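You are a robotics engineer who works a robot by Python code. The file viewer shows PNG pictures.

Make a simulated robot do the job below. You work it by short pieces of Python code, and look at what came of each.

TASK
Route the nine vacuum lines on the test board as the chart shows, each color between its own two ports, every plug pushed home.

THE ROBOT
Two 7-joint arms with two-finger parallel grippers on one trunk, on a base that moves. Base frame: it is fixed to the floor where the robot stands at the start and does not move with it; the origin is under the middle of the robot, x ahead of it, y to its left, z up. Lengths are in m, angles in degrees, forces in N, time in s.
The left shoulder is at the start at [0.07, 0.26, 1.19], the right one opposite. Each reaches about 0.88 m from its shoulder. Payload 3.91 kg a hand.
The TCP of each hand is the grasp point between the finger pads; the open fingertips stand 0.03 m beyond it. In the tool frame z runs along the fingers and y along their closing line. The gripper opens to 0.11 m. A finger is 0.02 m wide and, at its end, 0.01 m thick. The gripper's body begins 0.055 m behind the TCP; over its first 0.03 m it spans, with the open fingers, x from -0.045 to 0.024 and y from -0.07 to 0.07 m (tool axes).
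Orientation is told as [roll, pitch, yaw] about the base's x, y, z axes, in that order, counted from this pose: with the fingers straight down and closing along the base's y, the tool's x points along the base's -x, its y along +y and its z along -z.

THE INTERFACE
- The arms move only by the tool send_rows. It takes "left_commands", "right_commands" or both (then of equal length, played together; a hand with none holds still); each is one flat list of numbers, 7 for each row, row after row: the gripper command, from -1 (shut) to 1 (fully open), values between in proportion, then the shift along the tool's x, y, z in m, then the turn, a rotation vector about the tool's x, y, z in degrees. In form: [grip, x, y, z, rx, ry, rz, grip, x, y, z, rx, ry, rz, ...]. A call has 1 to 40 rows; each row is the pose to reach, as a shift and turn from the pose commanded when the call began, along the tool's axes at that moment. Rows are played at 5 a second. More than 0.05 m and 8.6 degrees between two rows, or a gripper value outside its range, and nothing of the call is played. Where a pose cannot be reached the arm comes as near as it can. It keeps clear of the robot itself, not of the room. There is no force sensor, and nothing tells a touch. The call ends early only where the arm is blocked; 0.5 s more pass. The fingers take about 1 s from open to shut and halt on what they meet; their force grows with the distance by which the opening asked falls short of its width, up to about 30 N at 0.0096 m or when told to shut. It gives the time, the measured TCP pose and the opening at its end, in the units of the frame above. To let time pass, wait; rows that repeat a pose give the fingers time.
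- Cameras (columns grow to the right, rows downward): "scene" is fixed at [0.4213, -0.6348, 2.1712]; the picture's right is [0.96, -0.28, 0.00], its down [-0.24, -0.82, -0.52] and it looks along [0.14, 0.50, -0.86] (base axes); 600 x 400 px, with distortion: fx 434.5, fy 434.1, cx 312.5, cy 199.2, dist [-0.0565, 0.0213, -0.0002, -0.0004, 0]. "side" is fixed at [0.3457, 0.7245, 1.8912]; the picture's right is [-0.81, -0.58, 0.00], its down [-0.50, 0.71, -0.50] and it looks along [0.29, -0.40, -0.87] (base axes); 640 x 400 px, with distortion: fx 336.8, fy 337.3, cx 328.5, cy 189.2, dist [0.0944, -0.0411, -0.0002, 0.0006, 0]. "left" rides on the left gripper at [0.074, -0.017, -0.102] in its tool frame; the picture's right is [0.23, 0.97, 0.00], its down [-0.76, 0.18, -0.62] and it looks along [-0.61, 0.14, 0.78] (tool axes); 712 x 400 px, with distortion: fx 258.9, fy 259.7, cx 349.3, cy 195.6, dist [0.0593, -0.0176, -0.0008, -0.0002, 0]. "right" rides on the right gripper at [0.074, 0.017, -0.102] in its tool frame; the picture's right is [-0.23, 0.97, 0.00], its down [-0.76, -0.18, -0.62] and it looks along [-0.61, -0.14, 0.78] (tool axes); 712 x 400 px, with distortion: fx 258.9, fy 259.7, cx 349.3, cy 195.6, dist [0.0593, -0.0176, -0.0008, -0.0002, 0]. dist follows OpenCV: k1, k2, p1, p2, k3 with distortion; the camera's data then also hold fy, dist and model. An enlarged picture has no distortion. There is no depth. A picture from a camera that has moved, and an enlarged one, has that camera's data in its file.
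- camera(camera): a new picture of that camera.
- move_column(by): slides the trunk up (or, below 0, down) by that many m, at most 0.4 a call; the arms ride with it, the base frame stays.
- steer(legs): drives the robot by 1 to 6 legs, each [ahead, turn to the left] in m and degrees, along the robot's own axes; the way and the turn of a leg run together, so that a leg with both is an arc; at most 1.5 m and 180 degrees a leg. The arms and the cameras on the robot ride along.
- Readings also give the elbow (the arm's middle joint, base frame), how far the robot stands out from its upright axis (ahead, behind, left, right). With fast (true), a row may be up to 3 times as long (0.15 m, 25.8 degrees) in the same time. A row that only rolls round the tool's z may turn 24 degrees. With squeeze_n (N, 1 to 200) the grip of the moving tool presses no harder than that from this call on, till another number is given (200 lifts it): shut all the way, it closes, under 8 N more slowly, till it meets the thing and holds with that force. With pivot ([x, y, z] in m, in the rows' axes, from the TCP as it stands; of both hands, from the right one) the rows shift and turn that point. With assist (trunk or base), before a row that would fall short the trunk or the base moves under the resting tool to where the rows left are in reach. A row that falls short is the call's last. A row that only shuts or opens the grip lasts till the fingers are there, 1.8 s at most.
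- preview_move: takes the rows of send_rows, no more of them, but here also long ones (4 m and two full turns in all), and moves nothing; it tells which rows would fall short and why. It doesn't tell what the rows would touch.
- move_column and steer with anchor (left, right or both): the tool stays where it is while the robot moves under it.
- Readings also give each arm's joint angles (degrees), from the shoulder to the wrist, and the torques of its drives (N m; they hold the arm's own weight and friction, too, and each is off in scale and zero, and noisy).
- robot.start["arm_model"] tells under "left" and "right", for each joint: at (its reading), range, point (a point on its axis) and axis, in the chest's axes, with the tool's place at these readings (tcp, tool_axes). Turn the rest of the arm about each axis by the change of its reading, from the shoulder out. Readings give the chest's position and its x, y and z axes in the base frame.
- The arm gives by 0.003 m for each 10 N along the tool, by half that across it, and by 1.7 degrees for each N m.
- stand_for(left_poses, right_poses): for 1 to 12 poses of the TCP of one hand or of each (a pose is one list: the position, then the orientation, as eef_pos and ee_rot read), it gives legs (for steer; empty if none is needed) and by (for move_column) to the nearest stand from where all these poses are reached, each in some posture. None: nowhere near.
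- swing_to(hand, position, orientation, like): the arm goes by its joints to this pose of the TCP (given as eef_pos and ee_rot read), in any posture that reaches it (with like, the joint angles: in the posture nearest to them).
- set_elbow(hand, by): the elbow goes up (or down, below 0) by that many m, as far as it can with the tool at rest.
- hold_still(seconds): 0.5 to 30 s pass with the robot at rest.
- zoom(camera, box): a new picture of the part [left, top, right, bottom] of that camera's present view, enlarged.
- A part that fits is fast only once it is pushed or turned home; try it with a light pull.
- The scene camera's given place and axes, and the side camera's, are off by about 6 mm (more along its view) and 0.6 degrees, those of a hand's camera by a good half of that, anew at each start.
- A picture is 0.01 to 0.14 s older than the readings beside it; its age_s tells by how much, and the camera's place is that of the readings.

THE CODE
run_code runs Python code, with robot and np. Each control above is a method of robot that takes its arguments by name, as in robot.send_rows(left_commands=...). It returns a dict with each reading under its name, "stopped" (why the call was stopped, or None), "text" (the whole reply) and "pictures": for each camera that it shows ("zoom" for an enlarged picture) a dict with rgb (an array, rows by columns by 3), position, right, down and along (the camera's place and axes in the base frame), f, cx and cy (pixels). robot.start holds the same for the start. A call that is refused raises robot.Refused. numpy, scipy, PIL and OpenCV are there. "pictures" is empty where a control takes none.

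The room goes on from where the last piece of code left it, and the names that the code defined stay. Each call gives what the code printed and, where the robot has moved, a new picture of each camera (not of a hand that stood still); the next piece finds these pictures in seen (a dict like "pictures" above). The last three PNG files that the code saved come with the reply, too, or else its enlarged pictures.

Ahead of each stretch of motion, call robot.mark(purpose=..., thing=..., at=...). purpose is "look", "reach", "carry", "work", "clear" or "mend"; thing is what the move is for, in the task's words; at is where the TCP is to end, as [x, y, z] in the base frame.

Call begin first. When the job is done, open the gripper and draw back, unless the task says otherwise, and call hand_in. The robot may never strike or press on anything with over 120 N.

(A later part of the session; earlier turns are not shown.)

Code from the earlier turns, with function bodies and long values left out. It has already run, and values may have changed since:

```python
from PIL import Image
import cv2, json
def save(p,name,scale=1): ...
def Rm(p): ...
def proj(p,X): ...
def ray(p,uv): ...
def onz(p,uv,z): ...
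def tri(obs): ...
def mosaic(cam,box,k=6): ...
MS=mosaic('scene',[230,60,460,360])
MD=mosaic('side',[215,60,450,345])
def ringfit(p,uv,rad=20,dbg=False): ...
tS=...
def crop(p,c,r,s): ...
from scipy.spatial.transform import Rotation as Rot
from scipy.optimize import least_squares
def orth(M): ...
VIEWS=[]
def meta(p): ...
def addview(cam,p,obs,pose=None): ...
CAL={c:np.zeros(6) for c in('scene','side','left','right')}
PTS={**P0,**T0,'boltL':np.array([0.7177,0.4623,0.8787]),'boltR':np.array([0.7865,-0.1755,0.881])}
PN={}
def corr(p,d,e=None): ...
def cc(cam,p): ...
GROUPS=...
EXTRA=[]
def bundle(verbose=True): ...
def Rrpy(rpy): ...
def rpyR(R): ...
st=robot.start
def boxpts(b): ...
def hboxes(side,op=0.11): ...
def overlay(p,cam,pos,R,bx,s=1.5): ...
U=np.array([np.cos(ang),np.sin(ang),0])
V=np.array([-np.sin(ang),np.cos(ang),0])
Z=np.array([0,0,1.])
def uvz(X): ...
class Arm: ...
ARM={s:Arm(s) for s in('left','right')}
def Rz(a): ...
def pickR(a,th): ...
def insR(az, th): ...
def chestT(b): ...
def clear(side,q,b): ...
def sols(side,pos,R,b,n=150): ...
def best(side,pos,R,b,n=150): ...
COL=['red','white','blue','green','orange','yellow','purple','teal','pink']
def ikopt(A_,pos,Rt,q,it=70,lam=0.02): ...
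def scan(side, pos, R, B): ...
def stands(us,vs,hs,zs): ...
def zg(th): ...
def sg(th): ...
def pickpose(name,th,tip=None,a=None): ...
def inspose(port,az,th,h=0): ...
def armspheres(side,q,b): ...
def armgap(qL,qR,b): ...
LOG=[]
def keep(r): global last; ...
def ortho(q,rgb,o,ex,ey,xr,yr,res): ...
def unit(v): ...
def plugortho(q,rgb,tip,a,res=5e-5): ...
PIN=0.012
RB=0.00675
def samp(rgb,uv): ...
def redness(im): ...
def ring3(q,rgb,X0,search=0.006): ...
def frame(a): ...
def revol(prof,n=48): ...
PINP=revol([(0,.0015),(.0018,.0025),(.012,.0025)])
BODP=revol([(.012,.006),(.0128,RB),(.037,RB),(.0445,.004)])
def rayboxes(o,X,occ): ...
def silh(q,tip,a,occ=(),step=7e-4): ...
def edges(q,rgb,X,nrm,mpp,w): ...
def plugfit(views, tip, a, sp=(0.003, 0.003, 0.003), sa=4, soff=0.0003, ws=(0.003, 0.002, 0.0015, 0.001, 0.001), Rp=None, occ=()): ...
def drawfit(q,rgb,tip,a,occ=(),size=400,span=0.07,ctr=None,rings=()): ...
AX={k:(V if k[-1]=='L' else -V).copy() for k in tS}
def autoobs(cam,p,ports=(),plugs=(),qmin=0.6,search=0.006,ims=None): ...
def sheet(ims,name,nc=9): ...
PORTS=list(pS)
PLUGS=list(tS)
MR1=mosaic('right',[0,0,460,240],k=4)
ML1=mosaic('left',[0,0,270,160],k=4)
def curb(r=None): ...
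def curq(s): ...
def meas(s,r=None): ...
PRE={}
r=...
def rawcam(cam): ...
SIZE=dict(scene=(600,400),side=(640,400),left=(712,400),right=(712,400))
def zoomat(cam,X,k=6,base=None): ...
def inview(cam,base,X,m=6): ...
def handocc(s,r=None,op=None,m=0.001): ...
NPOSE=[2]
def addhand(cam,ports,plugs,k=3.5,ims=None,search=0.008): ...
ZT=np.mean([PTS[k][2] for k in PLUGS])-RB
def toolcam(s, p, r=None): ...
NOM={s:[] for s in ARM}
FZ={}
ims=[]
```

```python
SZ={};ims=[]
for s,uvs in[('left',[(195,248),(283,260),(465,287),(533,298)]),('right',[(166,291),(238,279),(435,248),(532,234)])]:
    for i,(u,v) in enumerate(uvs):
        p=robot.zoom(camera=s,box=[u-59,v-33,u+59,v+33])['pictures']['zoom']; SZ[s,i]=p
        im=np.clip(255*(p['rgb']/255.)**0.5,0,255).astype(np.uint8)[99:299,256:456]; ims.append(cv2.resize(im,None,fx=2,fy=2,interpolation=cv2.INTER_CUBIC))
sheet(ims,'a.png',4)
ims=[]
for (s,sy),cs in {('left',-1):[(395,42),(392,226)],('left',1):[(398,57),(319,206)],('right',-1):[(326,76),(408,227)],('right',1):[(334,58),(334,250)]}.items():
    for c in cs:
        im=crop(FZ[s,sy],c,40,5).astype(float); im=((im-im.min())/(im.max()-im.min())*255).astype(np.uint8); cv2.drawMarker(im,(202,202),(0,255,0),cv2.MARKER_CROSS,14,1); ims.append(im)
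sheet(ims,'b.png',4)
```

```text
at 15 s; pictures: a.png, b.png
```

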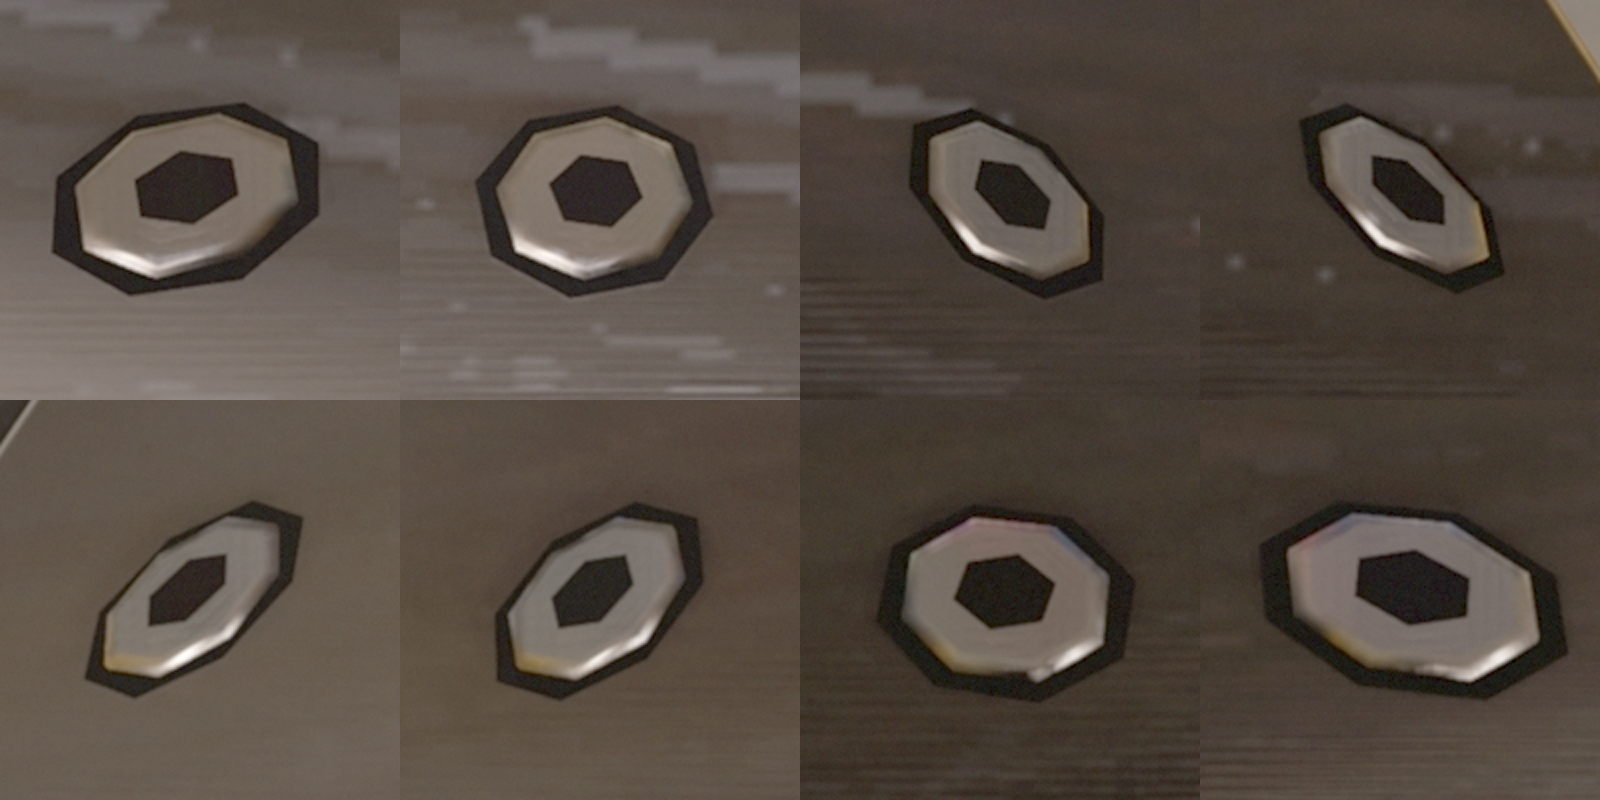

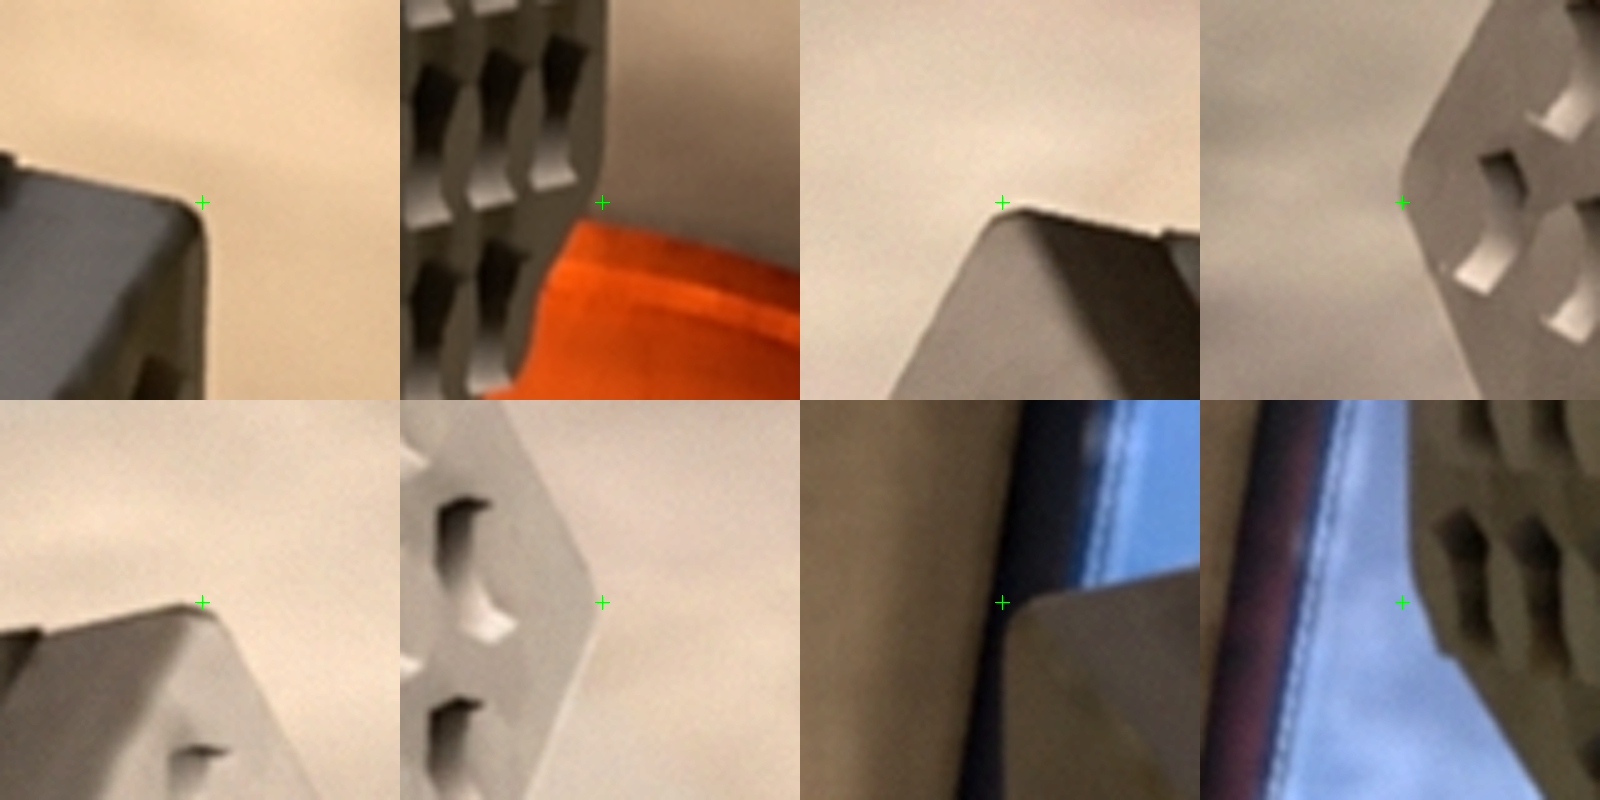

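```python
def mount(s):
    k=-1 if s=='left' else 1
    al=unit(np.array([-0.6068,-k*0.1416,0.7821])); ri=unit(np.array([-k*0.2273,0.9738,0])); ri=unit(ri-al*(ri@al)); dn=np.cross(al,ri)
    return np.array([0.0737,k*0.0172,-0.1015]),np.array([ri,dn,al])
def placed(s,p,pos=np.zeros(3),R=np.eye(3)):
    o,M=mount(s); q=dict(p); q['position']=pos+R@o; q['right'],q['down'],q['along']=M@R.T; return q
cor={('left',-1):[(395.8,42.8),(393,221)],('left',1):[(398.5,57.2),(317.5,203)],('right',-1):[(326.5,75),(407.5,227)],('right',1):[(334.5,59),(335.5,245)]}
for (s,sy),cs in cor.items():
    addview(s,placed(s,FZ[s,sy]),{'Tn%d'%sy:(cs[0],1.0),'Tf%d'%sy:(cs[1],1.5)})
    PTS['Tn%d'%sy]=np.array([.01,sy*.055,.03]);PTS['Tf%d'%sy]=np.array([-.01,sy*.055,.03])
sc={'left':[(187,187),(196,191),(212,195),(209,190)],'right':[(187,190),(193,191),(204,191),(212,187)]}
for i in range(4):
    ob=[]
    for s in ARM:
        uv=np.array([256,99])+(np.array(sc[s][i])+.5)/2-.5; addview(s,placed(s,SZ[s,i]),{'Ts%d'%i:(uv,0.7)}); ob.append((cc(s,placed(s,SZ[s,i])),uv))
    PTS['Ts%d'%i]=tri(ob)[0]
MIR=np.array([1,-1,1])
def ex_tool(C,P):
    n,f=P('Tn1'),P('Tf1')
    return np.r_[(P('Tn1')-MIR*P('Tn-1'))/5e-5,(P('Tf1')-MIR*P('Tf-1'))/5e-5,(n[0]+f[0])/1e-4,(n[1:]-f[1:])/1e-4,(n[0]-.01)/6e-4,(n[1]-.055)/2e-4,(n[2]-.03)/4e-4,
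      (P('Ts0')-MIR*P('Ts3'))/3e-5,(P('Ts1')-MIR*P('Ts2'))/3e-5,(P('Ts0')-P('Ts1'))[[0,2]]/5e-5]
EXTRA[:]=[ex_tool]
import inspect
def bundle(verbose=True,frm=0):
    cams=list(CAL); names=sorted({k for v in VIEWS for k in v['obs']}); poses=sorted({v['pose'] for v in VIEWS if v['pose']})
    ni={k:i for i,k in enumerate(names)}; pi={k:i for i,k in enumerate(poses)}
    x0=np.concatenate([np.concatenate([CAL[c] for c in cams]),np.concatenate([PN.get(k,np.zeros(6)) for k in poses]),np.concatenate([PTS[k] for k in names])])
    n1=24;n2=24+6*len(poses)
    sf=np.r_[.005,.005,.008,[np.radians(.5)]*3]; sh=np.r_[[.003]*3,[np.radians(.3)]*3]; sp=np.r_[[.0006]*3,[np.radians(.1)]*3]
    pre=[(v,np.array([ni[k] for k in v['obs']]),np.array([v['obs'][k][0] for k in v['obs']],float),np.array([v['obs'][k][1] for k in v['obs']],float)) for v in VIEWS]
    def res(x,det=False):
        C=x[:24].reshape(4,6);E=x[n1:n2].reshape(-1,6);X=x[n2:].reshape(-1,3);r=[];dd=[]
        for v,idx,uv,sg_ in pre:
            q=corr(v['p'],C[cams.index(v['cam'])],E[pi[v['pose']]] if v['pose'] else None)
            e=proj(q,X[idx])-uv; r.append((e/sg_[:,None]).ravel()); dd.append(e)
        if det: return dd
        r+=[C[0]/sf,C[1]/sf,C[2]/sh,C[3]/sh,(E/sp).ravel()]
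        z=X[[ni[k] for k in tS],2]; r.append((z-z.mean())/.0002)
        for g in GROUPS:
            z=X[[ni[k] for k in g],2]; r.append((z-z.mean())/.00005)
        for f in EXTRA: r.append(np.atleast_1d(f(dict(zip(cams,C)),lambda k:X[ni[k]])))
        return np.concatenate(r)
    s=least_squares(res,x0,x_scale=1e-3,loss='soft_l1',f_scale=2.0); x=s.x
    for i,c in enumerate(cams): CAL[c]=x[6*i:6*i+6]
    for k in poses: PN[k]=x[n1+6*pi[k]:n1+6*pi[k]+6]
    for k in names: PTS[k]=x[n2+3*ni[k]:n2+3*ni[k]+3]
    cov=np.linalg.inv(s.jac.T@s.jac); sd=np.sqrt(np.diag(cov))
    global ZT; ZT=np.mean([PTS[k][2] for k in tS])-RB
    if verbose:
        print([(v['cam'][0],v['pose'],len(e),float(np.abs(e).max().round(1))) for v,e in zip(VIEWS,res(x,True))][frm:])
        for i,c in enumerate(cams): print(c,(CAL[c][:3]*1e3).round(1),np.degrees(CAL[c][3:]).round(2),'sd',(sd[6*i:6*i+3]*1e3).round(1))
        print('sd m3',(sd[n2+3*ni['m3']:][:3]*1e3).round(2),'m3',PTS['m3'].round(4),'ZT',round(ZT,4))
bundle()
print({k:PTS[k].round(4).tolist() for k in PTS if k[0]=='T'})
for k in PN: print(k,(PN[k][:3]*1e3).round(2),np.degrees(PN[k][3:]).round(2))
print(PTS['whiteL'],PTS['whiteR'])
```

```text
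[('s', None, 38, 1.0), ('s', None, 38, 0.6), ('l', 'L0', 20, 0.6), ('r', 'R0', 8, 0.2), ('l', 'L1', 6, 0.6), ('r', 'R1', 27, 0.5), ('r', 'R3', 2, 0.2), ('r', 'R3', 1, 0.0), ('r', 'R3', 1, 0.2), ('r', 'R3', 4, 0.4), ('r', 'R3', 1, 0.5), ('r', 'R3', 1, 0.4), ('r', 'R3', 1, 0.4), ('l', None, 2, 0.5), ('l', None, 2, 0.6), ('r', None, 2, 0.5), ('r', None, 2, 0.9), ('l', None, 1, 0.2), ('r', None, 1, 0.1), ('l', None, 1, 0.1), ('r', None, 1, 0.1), ('l', None, 1, 0.2), ('r', None, 1, 0.2), ('l', None, 1, 0.1), ('r', None, 1, 0.1)]
scene [-0.1  0.7  5. ] [-0.23 -0.39 -0.16] sd [1.6 1.4 1.9]
side [2.  2.9 8.3] [-0.07 -0.07 -0.39] sd [1.  1.  1.2]
left [-2.3 -3.  -5.5] [-0.08 -0.07 -0.23] sd [0.1 0.3 0.5]
right [-0.9  1.  -0.9] [0.11 0.07 0.41] sd [0.1 0.3 0.5]
sd m3 [0.93 0.63 0.79] m3 [0.9113 0.1636 0.9166] ZT 0.8604
{'Tn-1': [0.0096, -0.0551, 0.03], 'Tf-1': [-0.0095, -0.0551, 0.0301], 'Tn1': [0.0096, 0.0551, 0.03], 'Tf1': [-0.0095, 0.0551, 0.0301], 'Ts0': [0.0233, -0.0453, -0.063], 'Ts1': [0.0233, -0.0249, -0.063], 'Ts2': [0.0233, 0.0249, -0.063], 'Ts3': [0.0233, 0.0453, -0.063]}
L0 [ 0.72 -0.25 -0.21] [0.04 0.02 0.02]
R0 [ 0.56  0.49 -0.18] [-0.11  0.19  0.09]
L1 [ 0.15 -0.29 -0.36] [ 0.1  -0.03 -0.05]
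R1 [-0.4  -0.47 -0.15] [ 0.07 -0.11 -0.09]
R3 [ 0.84 -0.28  0.24] [-0.05 -0.12  0.02]
[0.56007826 0.72984805 0.86701317] [0.60969034 0.28976993 0.86691085]
at 15 s; pictures: none, as the robot has not moved
```

```python
from scipy.spatial.transform import Slerp
CMD={s:(PRE[s][0].copy(),PRE[s][1].copy()) for s in ARM}; GR={s:1.0 for s in ARM}
def gv(op): return -1.0 if op<=0 else 2*op/0.11-1
def W(p=None,R=None,g=None,v=0.04,w=8.0,hold=0): return dict(p=p,R=R,g=g,v=v,w=w,hold=hold)
def plan(wp,smooth=2.5,start=None):
    # wp: {hand:[W,...]} equal lengths; g takes effect at the start of its segment
    start=start or CMD; hs=list(wp); n=len(wp[hs[0]]); P={};Q={};G={}
    for s in hs:
        P[s]=[start[s][0]];Q[s]=[start[s][1]];G[s]=[GR[s]]
        for w in wp[s]:
            P[s].append(P[s][-1] if w['p'] is None else np.array(w['p']));Q[s].append(Q[s][-1] if w['R'] is None else w['R']);G[s].append(G[s][-1] if w['g'] is None else gv(w['g']))
    T=[0]
    for i in range(n):
        d=1e-3
        for s in hs:
            w=wp[s][i]; d=max(d,np.linalg.norm(P[s][i+1]-P[s][i])/w['v'],np.degrees(Rot.from_matrix(Q[s][i].T@Q[s][i+1]).magnitude())/w['w'],w['hold'])
        T.append(T[-1]+d)
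    T=np.array(T); N=max(1,int(np.ceil(T[-1]+smooth-1e-6))); T*= (N-smooth)/T[-1] if N>smooth else 1
    t=np.arange(1,N+1)[:,None]-np.linspace(0,smooth,15)[None]; tc=np.clip(t,0,T[-1]); out={}
    for s in hs:
        p=np.stack([np.interp(tc,T,np.array(P[s])[:,k]) for k in range(3)],-1).mean(1)
        sl=Slerp(T,Rot.from_matrix(np.array(Q[s]))); R=np.array([sl(x).mean().as_matrix() for x in tc])
        g=np.array(G[s])[np.clip(np.searchsorted(T,np.arange(1,N+1)-smooth/2-0.5,side='right'),1,n)]; g[-1]=G[s][-1]
        out[s]=(p,R,g)
    return out
def rows(pl,i0=0,i1=None):
    kw={}
    for s,(p,R,g) in pl.items():
        p0,R0_=CMD[s]; p,R,g=p[i0:i1],R[i0:i1],g[i0:i1]
        kw[s+'_commands']=np.c_[g,(p-p0)@R0_,np.degrees(Rot.from_matrix(R0_.T@R).as_rotvec())].ravel().tolist()
    return kw
def run(pl,**kw):
    N=len(next(iter(pl.values()))[0])
    for i0 in range(0,N,40):
        r=keep(robot.send_rows(**rows(pl,i0,i0+40),**kw))
        for s,(p,R,g) in pl.items(): j=min(N,i0+40)-1; CMD[s]=(p[j],R[j]); GR[s]=g[j]
        if r['stopped']: print(r['text']); raise RuntimeError('stopped')
    status(); return r
def status():
    for s in ARM:
        p,R=meas(s); print(s[0],'t',last['t'],'uvz',uvz(p).round(4),'err',(uvz(p-CMD[s][0])*1e3).round(1),np.degrees(Rot.from_matrix(R@CMD[s][1].T).as_rotvec()).round(1),'op',last[s+'_opening'],'q',np.round(last[s+'_joint angles']).astype(int).tolist(),'tq',last[s+'_joint torques'])
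    print('chest z',last['chest position'][2])
def prev(pl):
    N=len(next(iter(pl.values()))[0]); idx=np.unique(np.r_[np.linspace(0,N-1,min(N,40)).round().astype(int)])
    r=robot.preview_move(**rows({s:tuple(x[idx] for x in v) for s,v in pl.items()})); print('rows',N,'|',r['text'][:900]); return r
# tube centre lines on the bench, from the scene mosaic
S=cc('scene',MS);D=cc('side',MD)
top=ortho(S,MS['rgb'],(ZT+0.0025)*Z,-V,-U,(-0.72,0.52),(-1.02,-0.5),6.5e-4).copy()
for c in COL:
    for e in 'LR':
        g=PTS[c+e]-0.028*AX[c+e]; 
        for sy in(-1,1):
            cs=np.array([g+AX[c+e]*i*0.01+U*sy*j for i,j in[(-1,.012),(1,.012),(1,.022),(-1,.022)]]); k=uvz(cs)
            cv2.polylines(top,[np.round(np.c_[(0.72-k[:,1]),(1.02-k[:,0])]/6.5e-4).astype(np.int32)],True,(0,255,0),1)
Image.fromarray(top).save('a.png')
TGT={s:pickpose(n,th,a=AX[n]) for s,n,th in[('left','whiteL',24),('right','whiteR',25)]}
pl=plan({s:[W(TGT[s][0]+0.025*Z,TGT[s][1],g=0.024)] for s in ARM}); prev(pl)
```

```text
rows 6 | every row is in reach
at 15 s; pictures: scene, side, a.png
```

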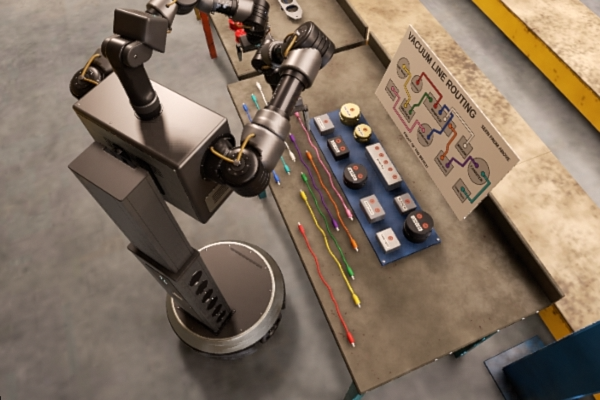

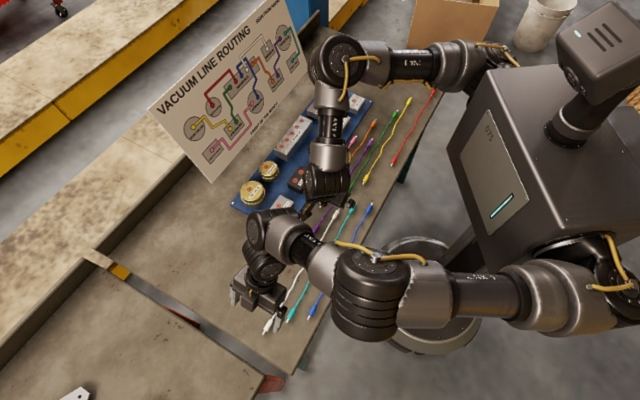

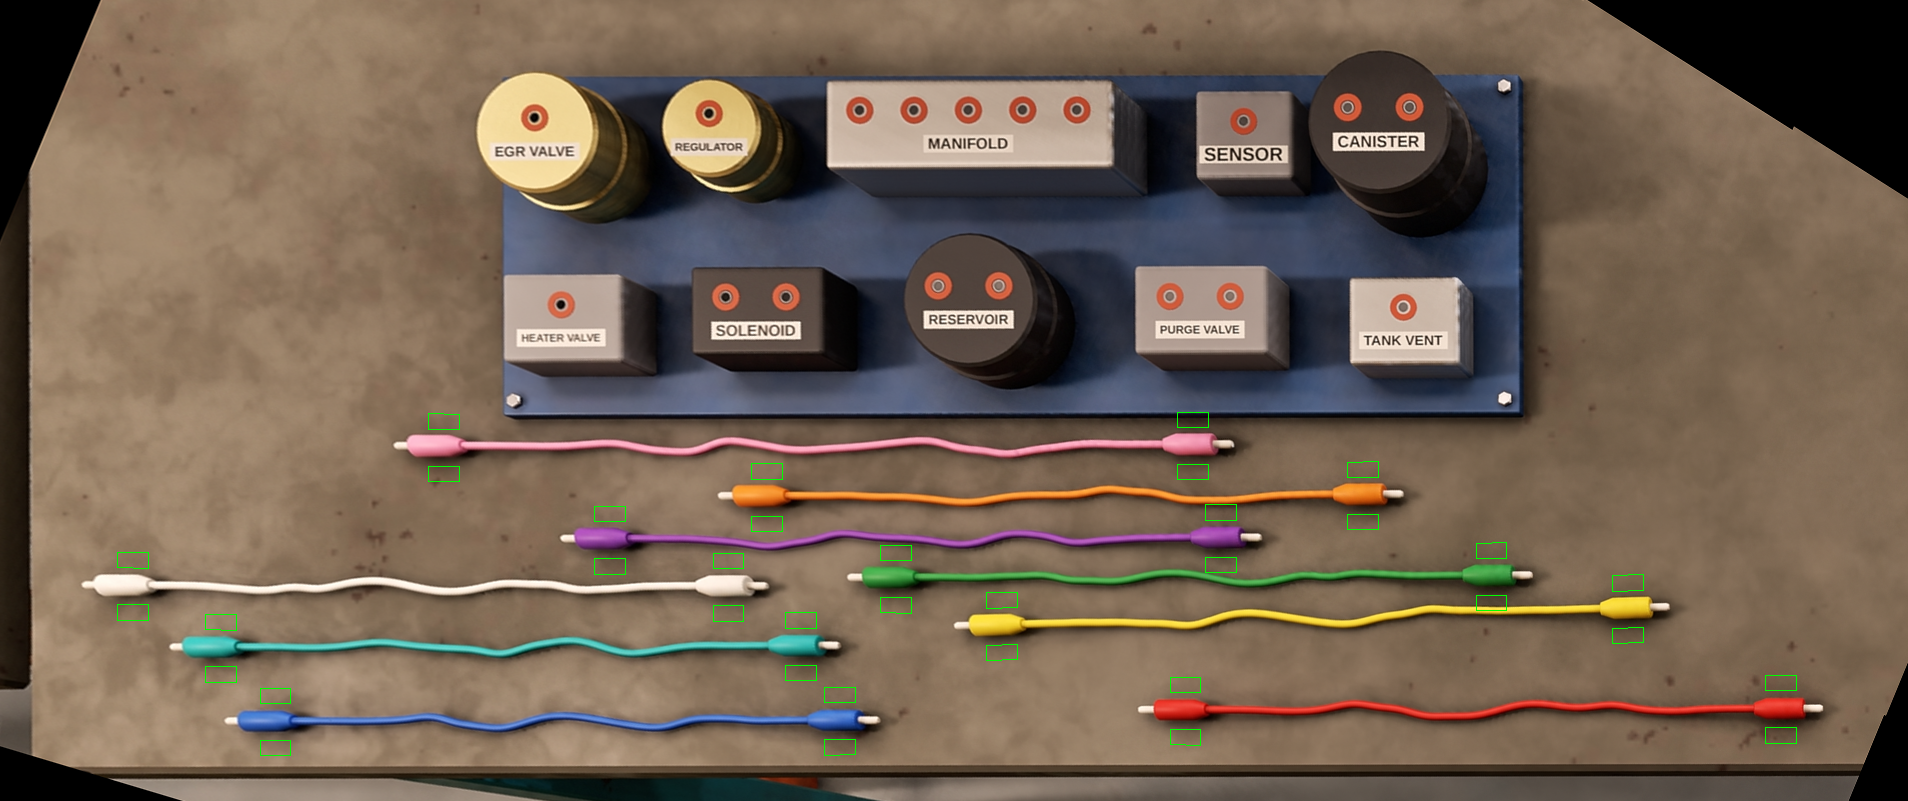

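```python
robot.mark(purpose='reach',thing='white vacuum line',at=TGT['left'][0].round(3).tolist())
run(pl)
ims=[]
addhand('left',[],['whiteL'],k=4,ims=ims);addhand('right',PORTS,['whiteR','tealR','greenL','yellowL','blueR'],k=4,ims=ims)
sheet(ims,'a.png',8)
bundle(frm=25); print(PTS['whiteL'],PTS['whiteR'])
```

```text
l t 16.2 uvz [0.6403 0.6252 0.9189] err [1.2 1.4 0.7] [-0.  -0.  -0.1] op 0.0245 q [89, -1, -131, 59, -65, -2, -151] tq [32.59, -0.13, 3.75, -4.32, -0.58, -0.28, 0.05]
r t 16.2 uvz [0.6379 0.2569 0.9181] err [-0.7 -0.   0.1] [ 0.2  0.  -0.2] op 0.024 q [95, -6, -134, 89, -66, 21, -54] tq [22.43, 1.27, 5.0, -0.98, -0.77, 0.33, 0.07]
chest z 1.312
left L4 ['whiteL']
right R5 ['sol1', 'sol2', 'whiteR', 'yellowL']
[('l', 'L4', 1, 0.1), ('r', 'R5', 2, 0.2), ('r', 'R5', 1, 0.9), ('r', 'R5', 1, 0.4)]
scene [-0.3  1.   3.8] [-0.24 -0.37 -0.13] sd [1.5 1.4 1.7]
side [1.8 2.7 7.9] [-0.07 -0.05 -0.36] sd [0.9 1.  1. ]
left [-2.3 -3.  -5.7] [-0.1  -0.07 -0.23] sd [0.1 0.3 0.5]
right [-0.9  1.  -1.1] [0.09 0.06 0.43] sd [0.1 0.3 0.5]
sd m3 [0.66 0.53 0.6 ] m3 [0.9117 0.163  0.9164] ZT 0.8601
[0.56052792 0.72991575 0.86675851] [0.609853   0.28945893 0.86682015]
at 16 s; pictures: scene, right, left, side, a.png
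```

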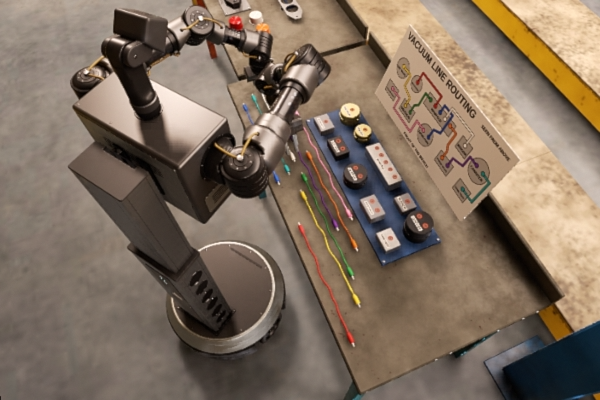

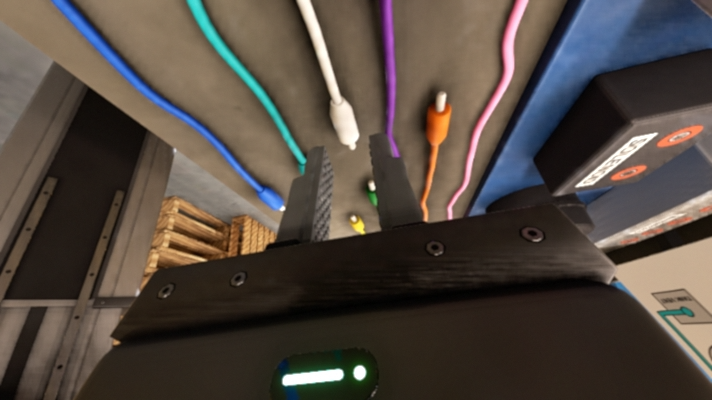

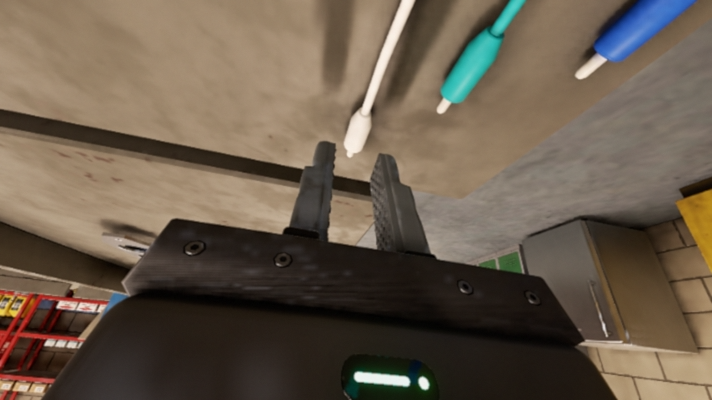

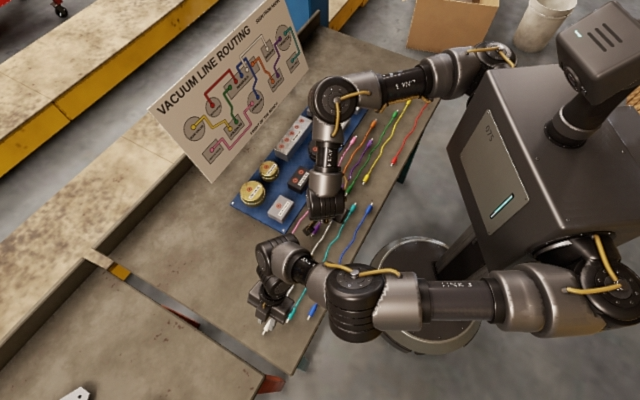

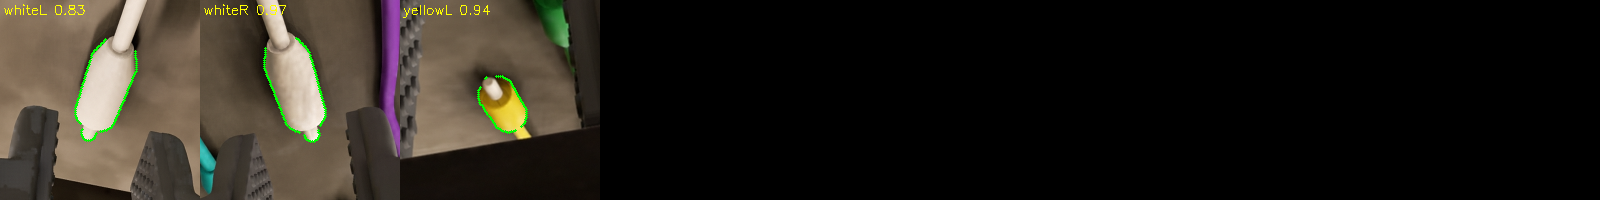

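```python
def addmore(cam,pose,ports,plugs,k=3.5):
    n=NPOSE[0]; NPOSE[0]=int(pose[1:]); addhand(cam,ports,plugs,k=k); NPOSE[0]=n
addmore('left','L4',[],['tealL','blueL'],k=3)
bundle(frm=25)
def toolfrom(s,q):
    o,M=mount(s); R=orth(Rm(q)).T@M; return np.array(q['position'])-R@o,R
def dpose(a,b): return (uvz(a[0]-b[0])*1e3).round(2),uvz(np.degrees(Rot.from_matrix(a[1]@b[1].T).as_rotvec())).round(2)
def fkpose(s,r=None):
    r=r or last; p,R,_,_=ARM[s].fk(np.radians(r[s+'_joint angles'])); Rb=orth(np.array(r['chest axes']).T); return Rb@p+r['chest position'],Rb@R
for s,k in[('left','L4'),('right','R5')]:
    b_=rawcam(s); print(s,'vis',dpose(toolfrom(s,corr(b_,PN[k])),CMD[s]),'cam',dpose(toolfrom(s,b_),CMD[s]),'tcp',dpose(meas(s),CMD[s]),'fk',dpose(fkpose(s),CMD[s]))
```

```text
left L4 ['tealL']
[('l', 'L4', 1, 0.2), ('r', 'R5', 2, 0.2), ('r', 'R5', 1, 0.9), ('r', 'R5', 1, 0.4), ('l', 'L4', 1, 0.2)]
scene [-0.1  1.   2.9] [-0.24 -0.38 -0.14] sd [1.5 1.4 1.6]
side [1.6 2.7 7.1] [-0.07 -0.06 -0.37] sd [0.9 1.  0.9]
left [-2.3 -2.9 -6.1] [-0.11 -0.07 -0.23] sd [0.1 0.3 0.5]
right [-0.9  1.1 -1.4] [0.09 0.06 0.42] sd [0.1 0.3 0.4]
sd m3 [0.65 0.53 0.61] m3 [0.912  0.1632 0.9163] ZT 0.86
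left vis (array([ 1.09, -1.69,  0.29]), array([ 0.08, -0.02, -0.01])) cam (array([ 1.8 , -1.27, -0.22]), array([ 0.07, -0.05, -0.05])) tcp (array([1.2 , 1.38, 0.71]), array([-0.  , -0.  , -0.06])) fk (array([ 1.9 , -0.01,  0.62]), array([ 0.1 , -0.06, -0.11]))
right vis (array([1.13, 0.12, 0.48]), array([ 0.18, -0.09, -0.17])) cam (array([ 0.64, -0.68,  0.33]), array([ 0.2 , -0.05, -0.14])) tcp (array([-0.68, -0.03,  0.07]), array([ 0.2, -0. , -0.2])) fk (array([ 1.24, -0.23, -0.08]), array([ 0.22, -0.1 , -0.13]))
at 16 s; pictures: 152_zoom.png, 153_zoom.png
```

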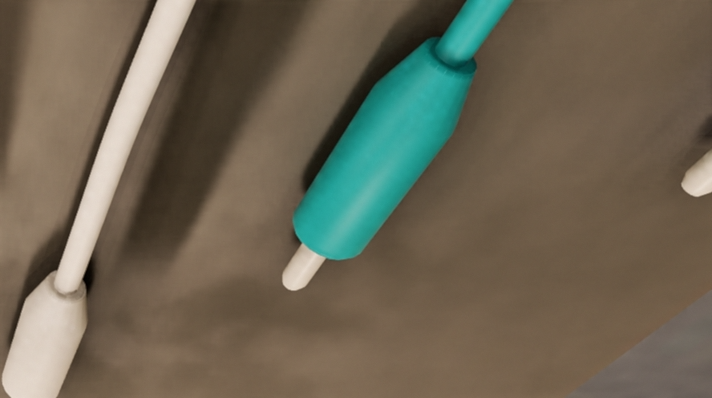

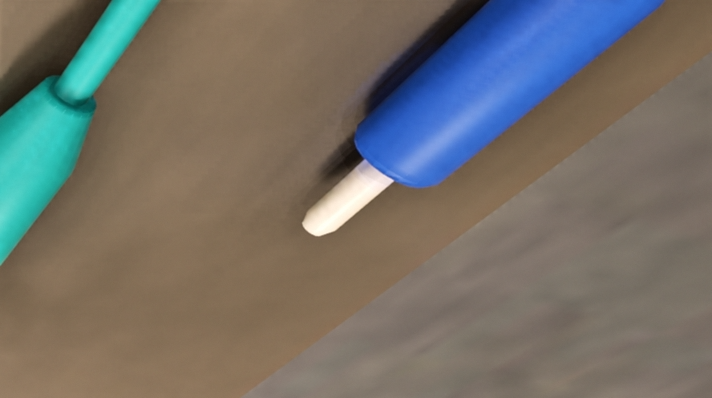

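```python
def est(s):
    ps=[toolfrom(s,rawcam(s)),meas(s),fkpose(s)]
    return np.mean([p for p,_ in ps],0),Rot.from_matrix(np.array([R for _,R in ps])).mean().as_matrix()
def grip(ops,**kw):
    r=keep(robot.send_rows(**{s+'_commands':[gv(o),0,0,0,0,0,0] for s,o in ops.items()},**kw))
    for s,o in ops.items(): GR[s]=gv(o)
    return r
TGT={s:pickpose(n,th,a=AX[n]) for s,n,th in[('left','whiteL',24),('right','whiteR',25)]}
OFF={s:est(s)[0]-CMD[s][0] for s in ARM}; print(OFF)
pl=plan({s:[W(TGT[s][0]-OFF[s],TGT[s][1],v=0.012)] for s in ARM},smooth=1.5)
run(pl)
grip({'left':0,'right':0}); status()
ims=[]
for s,n in[('left','whiteL'),('right','whiteR')]:
    p=zoomat(s,PTS[n]-0.025*AX[n],4); ims.append(p['rgb'])
    for c in('side','scene'): ims.append(cv2.resize(zoomat(c,PTS[n]-0.025*AX[n],6)['rgb'],ims[0].shape[1::-1]))
sheet(ims,'a.png',3)
```

```text
{'left': array([0.00162141, 0.00021891, 0.0003699 ]), 'right': array([ 0.00043535, -0.00026599,  0.00010942])}
l t 17.5 uvz [0.6375 0.625  0.8928] err [-0.4  0.7  0.4] [ 0.  -0.1 -0. ] op 0.0245 q [86, -2, -132, 56, -63, -2, -152] tq [32.02, -1.3, 3.53, -5.06, -0.64, -0.22, 0.04]
r t 17.5 uvz [0.6392 0.2567 0.8916] err [ 0.8 -0.4 -1.1] [ 0.2  0.  -0.2] op 0.024 q [90, -5, -131, 84, -70, 17, -57] tq [21.83, 0.17, 4.7, -1.27, -0.72, 0.38, 0.01]
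chest z 1.3114
l t 18.3 uvz [0.638  0.6249 0.8925] err [0.1 0.6 0.1] [ 0.  -0.1 -0. ] op 0.0124 q [86, -2, -132, 55, -63, -2, -152] tq [31.92, -0.66, 3.3, -4.44, -0.58, -0.27, -0.01]
r t 18.3 uvz [0.6385 0.2573 0.8936] err [0.1 0.2 0.9] [ 0.2  0.  -0.2] op 0.0121 q [90, -5, -131, 84, -70, 18, -58] tq [22.25, 0.54, 4.65, -1.3, -0.73, 0.4, -0.03]
chest z 1.3114
at 18 s; pictures: scene, right, left, side
```

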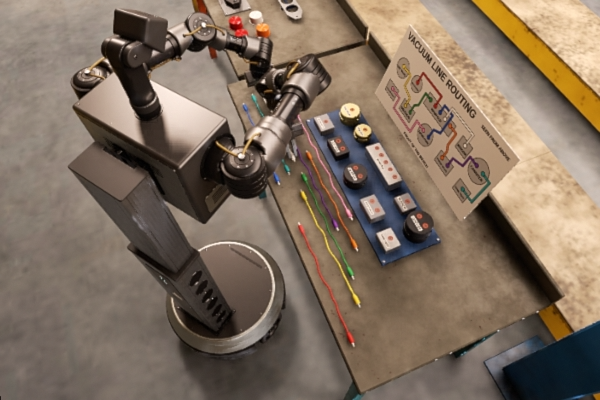

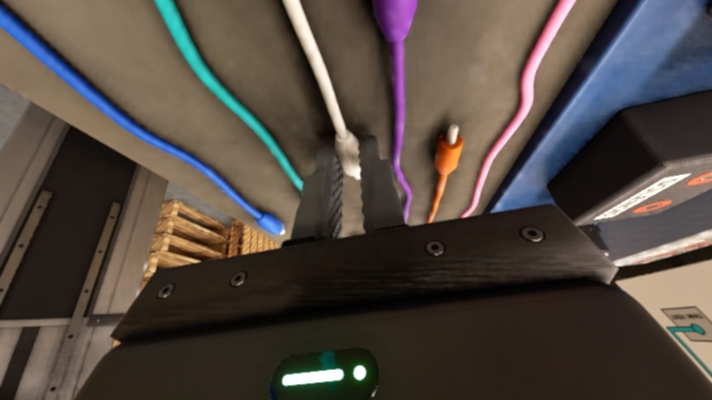

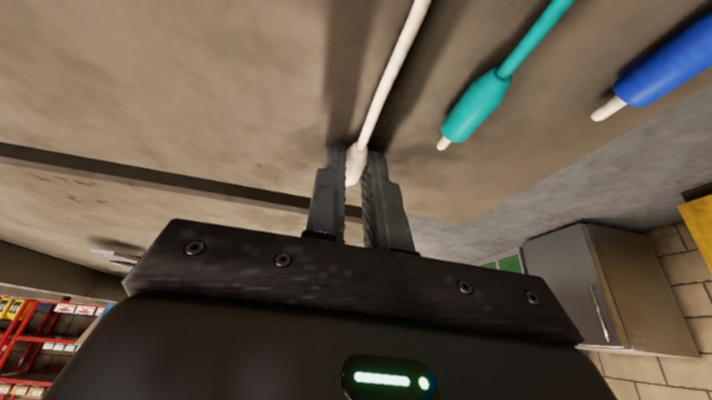

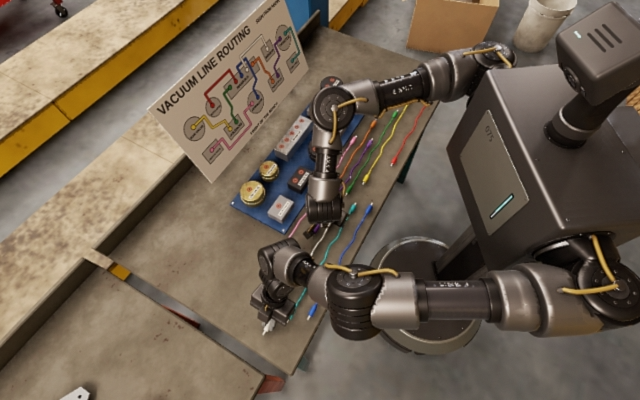

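```python
def tooloc(s,op=None,m=0.0006):
    return [(np.zeros(3),np.eye(3),b) for _,_,b in handocc(s,op=op,m=m)]
def nominal_inhand(th):
    t=np.radians(th); a=np.array([-np.cos(t),0,np.sin(t)]); return np.array([0,0,zg(th)])+sg(th)*a,a
def handview(s,Xtool,k=6):
    base=placed(s,rawcam(s)); return placed(s,zoomat(s,Xtool,k,base))
ims=[];IH={}
for s,n,th in[('left','whiteL',24),('right','whiteR',25)]:
    t,a=nominal_inhand(th); p=handview(s,t-0.02*a,5); q=cc(s,p); IH[s]=(t,a)
    ims.append(drawfit(q,p['rgb'],t,a,tooloc(s),size=600,span=0.04))
    pe,Re=est(s); z=zoomat('side',PTS[n],6); ims.append(drawfit(cc('side',z),z['rgb'],pe+Re@t,Re@a,handocc(s),size=600,span=0.08))
sheet(ims,'a.png',2)
```

```text
at 18 s; pictures: a.png
```

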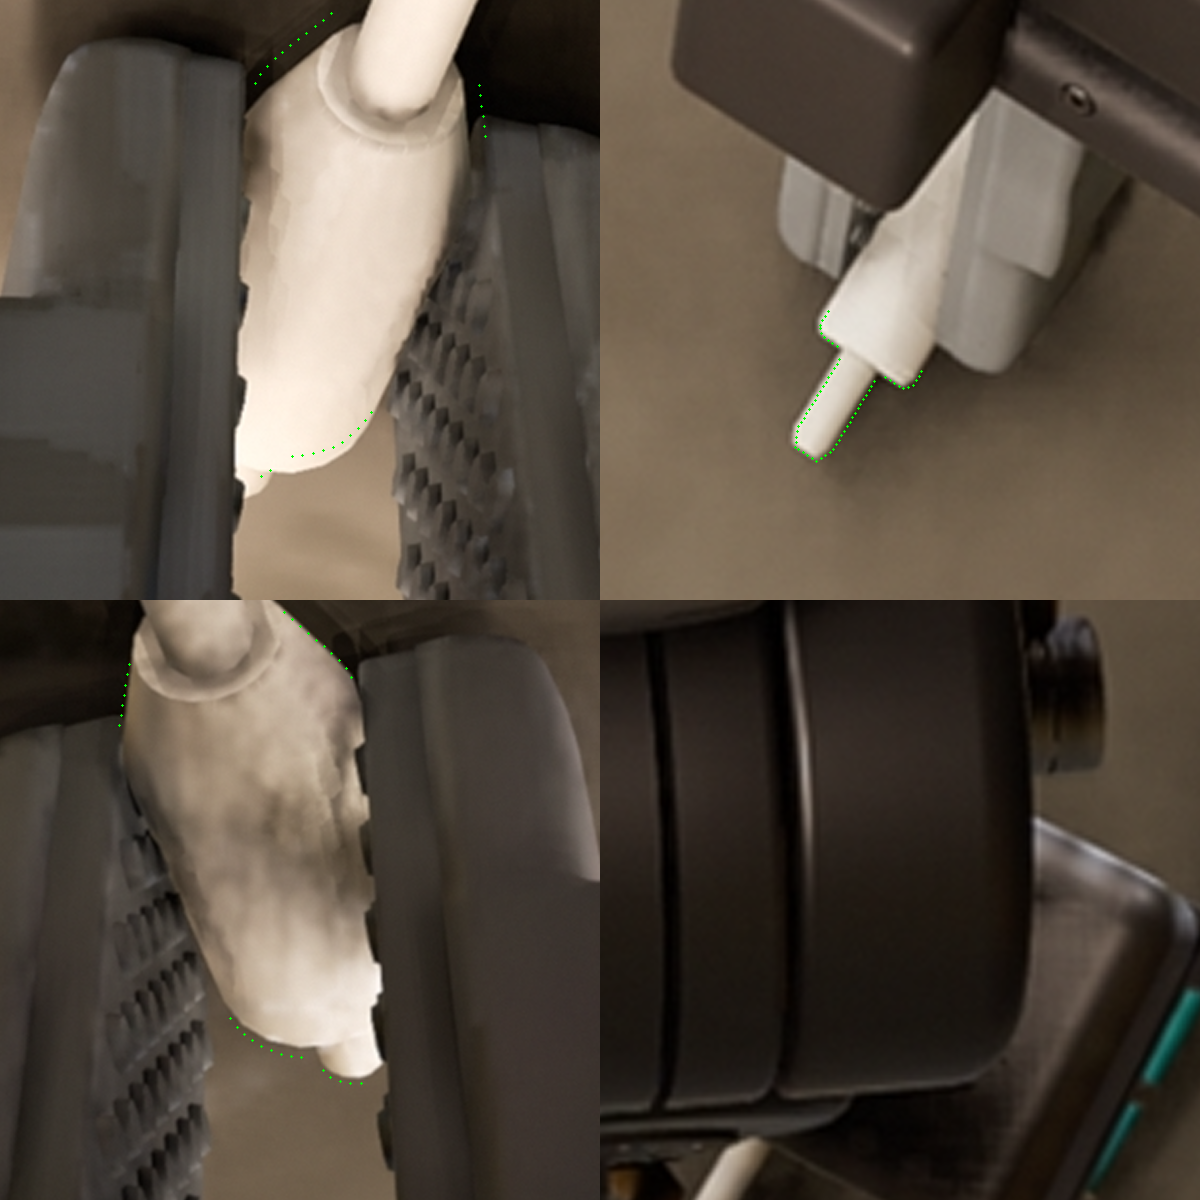

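```python
S=cc('scene',MS);D=cc('side',MD)
BOX={};CYL={}
for k,pt,cs in[('heat','heat',[(515,352),(591,331),(637,408),(560,433)]),('sol','sol1',[(596,487),(675,463),(728,557),(649,585)]),('man','m1',[(826,529),(906,506),(1046,735),(963,762)]),('pur','pur1',[(790,846),(877,818),(942,931),(857,962)]),('sen','sen',[(995,838),(1080,808),(1131,885),(1044,915)]),('tank','tank',[(888,1051),(974,1019),(1035,1123),(947,1156)])]:
    c=uvz(onz(S,cs,PTS[pt][2])); BOX[k]=np.array([[c[:,0].min(),c[:,1].min(),ZT],[c[:,0].max(),c[:,1].max(),PTS[pt][2]]])
BOX['board']=np.array([[0.748,-0.275,ZT],[0.968,0.39,ZT+0.008]]); BOX['table']=np.array([[0.523,-0.59,0.8],[1.23,0.71,ZT]]); BOX['chart']=np.array([[1.07,-0.25,ZT],[1.16,0.42,1.22]])
for k,pt,c,r_ in[('egr','egr',(733,311),59),('reg','reg',(810,433),49),('res','res1',(764,687),72),('can','can1',(1152,983),83)]:
    X=onz(S,c,PTS[pt][2]); CYL[k]=(uvz(X),r_*((X-S['position'])@S['along'])/S['f']+0.002)
print({k:v.round(3).tolist() for k,v in BOX.items()},{k:(v[0].round(3).tolist(),round(v[1],3)) for k,v in CYL.items()})
DONE={};TUBES={}
def surf(b,d=0.007):
    ax=[np.linspace(lo,hi,max(2,int(np.ceil((hi-lo)/d))+1)) for lo,hi in b]; G=np.stack(np.meshgrid(*ax,indexing='ij'),-1); m=np.ones(G.shape[:3],bool); m[1:-1,1:-1,1:-1]=False; return G[m]
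def handpts(s,op):
    h=op/2;k=-1 if s=='left' else 1;out={}
    out['fing']=np.vstack([surf([(-.0096,.0096),(h,h+.0095),(.01,.03)],.004),surf([(-.0096,.0096),(-h-.0095,-h),(.01,.03)],.004),surf([(-.01,.01),(h,h+.015),(-.035,.01)]),surf([(-.01,.01),(-h-.015,-h),(-.035,.01)]),surf([(-.013,.013),(-h-.016,h+.016),(-.055,-.035)])])
    out['body']=surf([(-.024,.024),(-.052,.052),(-.118,-.055)]); out['box']=surf([(-.045,-.024),(-.02,.02),(-.112,-.068)])
    out['cam']=np.vstack([surf([(.063,.096),(k*.017-.015,k*.017+.015),(-.125,-.092)]),np.linspace([.03,0,-.13],[.07,k*.015,-.11],6)])
    an=np.linspace(0,2*np.pi,20,endpoint=False); out['wrist']=np.array([[r*np.cos(t),r*np.sin(t),z] for r,z in[(.036,-.118),(.036,-.14),(.048,-.17),(.052,-.19),(.048,-.215)] for t in an])
    return out
def envdist(X,skip=()):
    X=uvz(X);d={}
    for k,b in BOX.items():
        if k not in skip: q=np.maximum(b[0]-X,X-b[1]); d[k]=(np.linalg.norm(np.maximum(q,0),axis=-1)+np.minimum(q.max(-1),0)).min()
    cy=dict(CYL); cy.update({'plug_'+k:(uvz(PTS[k])+[0,0,0.0325],RB) for k in DONE})
    for k,(c,r_) in cy.items():
        if k in skip: continue
        q=np.stack([np.linalg.norm(X[...,:2]-c[:2],axis=-1)-r_,X[...,2]-c[2]],-1); d[k]=(np.linalg.norm(np.maximum(q,0),axis=-1)+np.minimum(q.max(-1),0)).min()
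    from scipy.spatial import cKDTree
    for k,T in TUBES.items():
        if k not in skip: d['tube_'+k]=cKDTree(uvz(T)).query(X.reshape(-1,3))[0].min()-0.0025
    return d
def clearance(s,ps,Rs,op=0.0125,lim=0.02,skip=(),inhand=None):
    hp=handpts(s,op); out=[]
    if inhand is not None: t,a=inhand; hp['plug']=np.vstack([PINP[::6],BODP[::6]])@frame(a).T+t
    for part,L in hp.items():
        X=np.einsum('nij,mj->nmi',np.array(Rs).reshape(-1,3,3),L)+np.array(ps).reshape(-1,1,3)
        out+=[(round(float(v)*1e3,1),part,k) for k,v in envdist(X,skip).items() if v<lim]
    return sorted(out)
def tippose(s,tip,az,th,ih=None):
    t,a=ih or IH[s]; R=insR(az,th); aw=R@a; ax=np.cross(aw,-Z); R=Rot.from_rotvec(ax).as_matrix()@R
    return tip-R@t,R
def follow(s,ps,Rs,b,q=None):
    q=curq(s) if q is None else q; o,Rb=chestT(b);Qs=[];E=[]
    for p,R in zip(ps,Rs):
        qq,e=ikopt(ARM[s],Rb.T@(p-o),Rb.T@R,q[None],it=14); q=qq[0];Qs.append(q);E.append(e[0])
    return np.array(Qs),np.array(E)
def basecenter(): return np.array(last['robot x, y, heading'][:2]+[0.])*0.3+np.r_[last['chest position'][:2],0]*0.7
def turned(pose,deg,c=None):
    c=basecenter() if c is None else c; return Rz(deg)@(pose[0]-c)+c,Rz(deg)@pose[1]
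def Wd(u,v,z): return u*U+v*V+z*Z
def check(pl,b=None):
    b=curb() if b is None else b; Q={}
    for s,(p,R,g) in pl.items():
        Q[s],E=follow(s,p,R,b); print(s,'margin',ARM[s].margin(Q[s]).min(1).round(0).astype(int).tolist(),'e',E.max().round(4),np.degrees(Q[s][-1]).round(0),clearance(s,p,R,op=max(0.0125,(g.max()+1)*0.055),inhand=IH.get(s))[:6])
    N=len(p); print('gap',[int(1e3*armgap(Q['left'][i] if 'left' in Q else curq('left'),Q['right'][i] if 'right' in Q else curq('right'),b)) for i in range(N)])
    if len(IH)==2:
        bk={s:(np.einsum('nij,j->ni',pl[s][1],IH[s][0]-0.06*IH[s][1])+pl[s][0]) if s in pl else (CMD[s][1]@(IH[s][0]-0.06*IH[s][1])+CMD[s][0])[None] for s in ARM}
        print('span',(np.linalg.norm(bk['left']-bk['right'],axis=1)*1e3).astype(int).tolist())
print('m4',clearance('left',*tippose('left',PTS['m4']-PIN*Z,-15,24)));print('sen',clearance('right',*tippose('right',PTS['sen']-PIN*Z,0,25)))
TURN=-40
A={'left':turned(tippose('left',Wd(0.80,0.10,0.99),-20,24),-TURN),'right':turned(tippose('right',Wd(0.78,-0.11,0.99),5,25),-TURN)}
pl=plan({s:[W(CMD[s][0]+0.04*Z+(-1 if s=='left' else 1)*0.004*V,v=0.02),W(*A[s])] for s in ARM})
check(pl);prev(pl)
```

```text
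{'heat': [[0.775, 0.29, 0.86], [0.828, 0.362, 0.901]], 'sol': [[0.777, 0.157, 0.86], [0.83, 0.238, 0.906]], 'man': [[0.888, -0.034, 0.86], [0.942, 0.148, 0.916]], 'pur': [[0.776, -0.121, 0.86], [0.83, -0.04, 0.906]], 'sen': [[0.888, -0.133, 0.86], [0.944, -0.077, 0.901]], 'tank': [[0.771, -0.242, 0.86], [0.824, -0.174, 0.901]], 'board': [[0.748, -0.275, 0.86], [0.968, 0.39, 0.868]], 'table': [[0.523, -0.59, 0.8], [1.23, 0.71, 0.86]], 'chart': [[1.07, -0.25, 0.86], [1.16, 0.42, 1.22]]} {'egr': ([0.91, 0.325, 0.92], np.float64(0.039)), 'reg': ([0.915, 0.222, 0.912], np.float64(0.032)), 'res': ([0.806, 0.058, 0.916], np.float64(0.044)), 'can': ([0.906, -0.207, 0.941], np.float64(0.046))}
m4 [(4.8, 'fing', 'man'), (12.3, 'box', 'res')]
sen [(4.8, 'fing', 'sen'), (8.6, 'box', 'pur')]
left margin [18, 18, 18, 18, 20, 22, 25, 27, 29, 31, 33, 35, 37, 39, 36, 34, 32, 30, 28, 27, 28, 28] e 0.0 [  71.   22. -119.  116.   50.  -75. -121.] [(3.7, 'plug', 'table'), (5.3, 'fing', 'table')]
right margin [15, 15, 16, 17, 18, 20, 21, 22, 23, 23, 24, 25, 25, 23, 22, 21, 20, 20, 19, 20, 21, 21] e 0.0001 [  67.   39. -114.  123.   52.  -70. -128.] [(4.0, 'plug', 'table'), (5.6, 'fing', 'table')]
gap [40, 38, 40, 52, 74, 90, 97, 105, 115, 125, 137, 149, 161, 174, 180, 173, 166, 158, 150, 142, 137, 135]
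span [322, 320, 314, 305, 293, 281, 269, 259, 249, 241, 233, 226, 221, 216, 213, 210, 208, 208, 208, 209, 210, 210]
rows 22 | every row is in reach
at 18 s; pictures: scene, side
```

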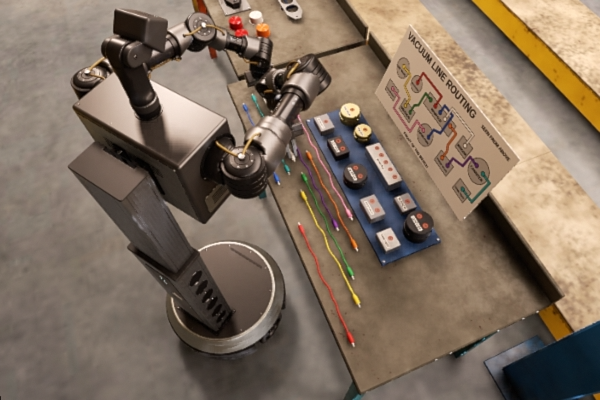

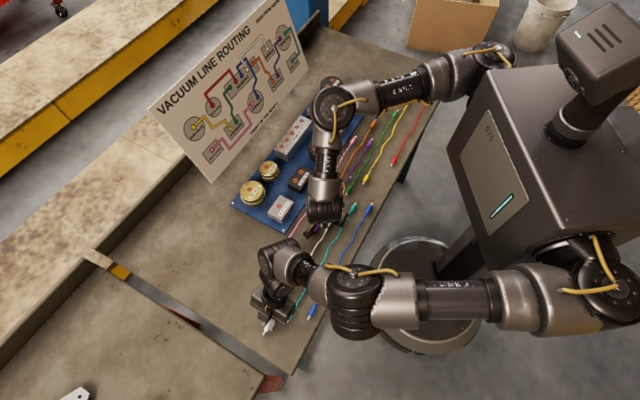

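```python
pl=plan({s:[W(CMD[s][0]+0.055*Z+(-1 if s=='left' else 1)*0.004*V,v=0.025),W(*A[s])] for s in ARM})
robot.mark(purpose='carry',thing='white vacuum line',at=tippose('left',PTS['m4'],-15,24)[0].round(3).tolist())
run(pl)
ims=[]
mid=(CMD['left'][0]+CMD['right'][0])/2+0.04*Z
for c in('side','scene'): ims.append(cv2.resize(zoomat(c,mid,2.5)['rgb'],(900,580)))
sheet(ims,'a.png',2)
```

```text
l t 23.6 uvz [0.638  0.4694 1.0276] err [-0.4 -0.4 -0.2] [0.1 0.2 0.1] op 0.0124 q [84, 20, -127, 117, 23, -78, -84] tq [25.56, -0.42, 6.67, 1.48, 1.63, 0.02, -0.01]
r t 23.6 uvz [0.7652 0.2866 1.0283] err [1.1 0.1 0.1] [-0.   0.1  0.1] op 0.0121 q [89, 28, -146, 123, 57, -74, -104] tq [19.86, 0.17, 4.94, 2.23, 1.3, 0.36, -0.02]
chest z 1.3068
at 24 s; pictures: scene, right, left, side, a.png
```

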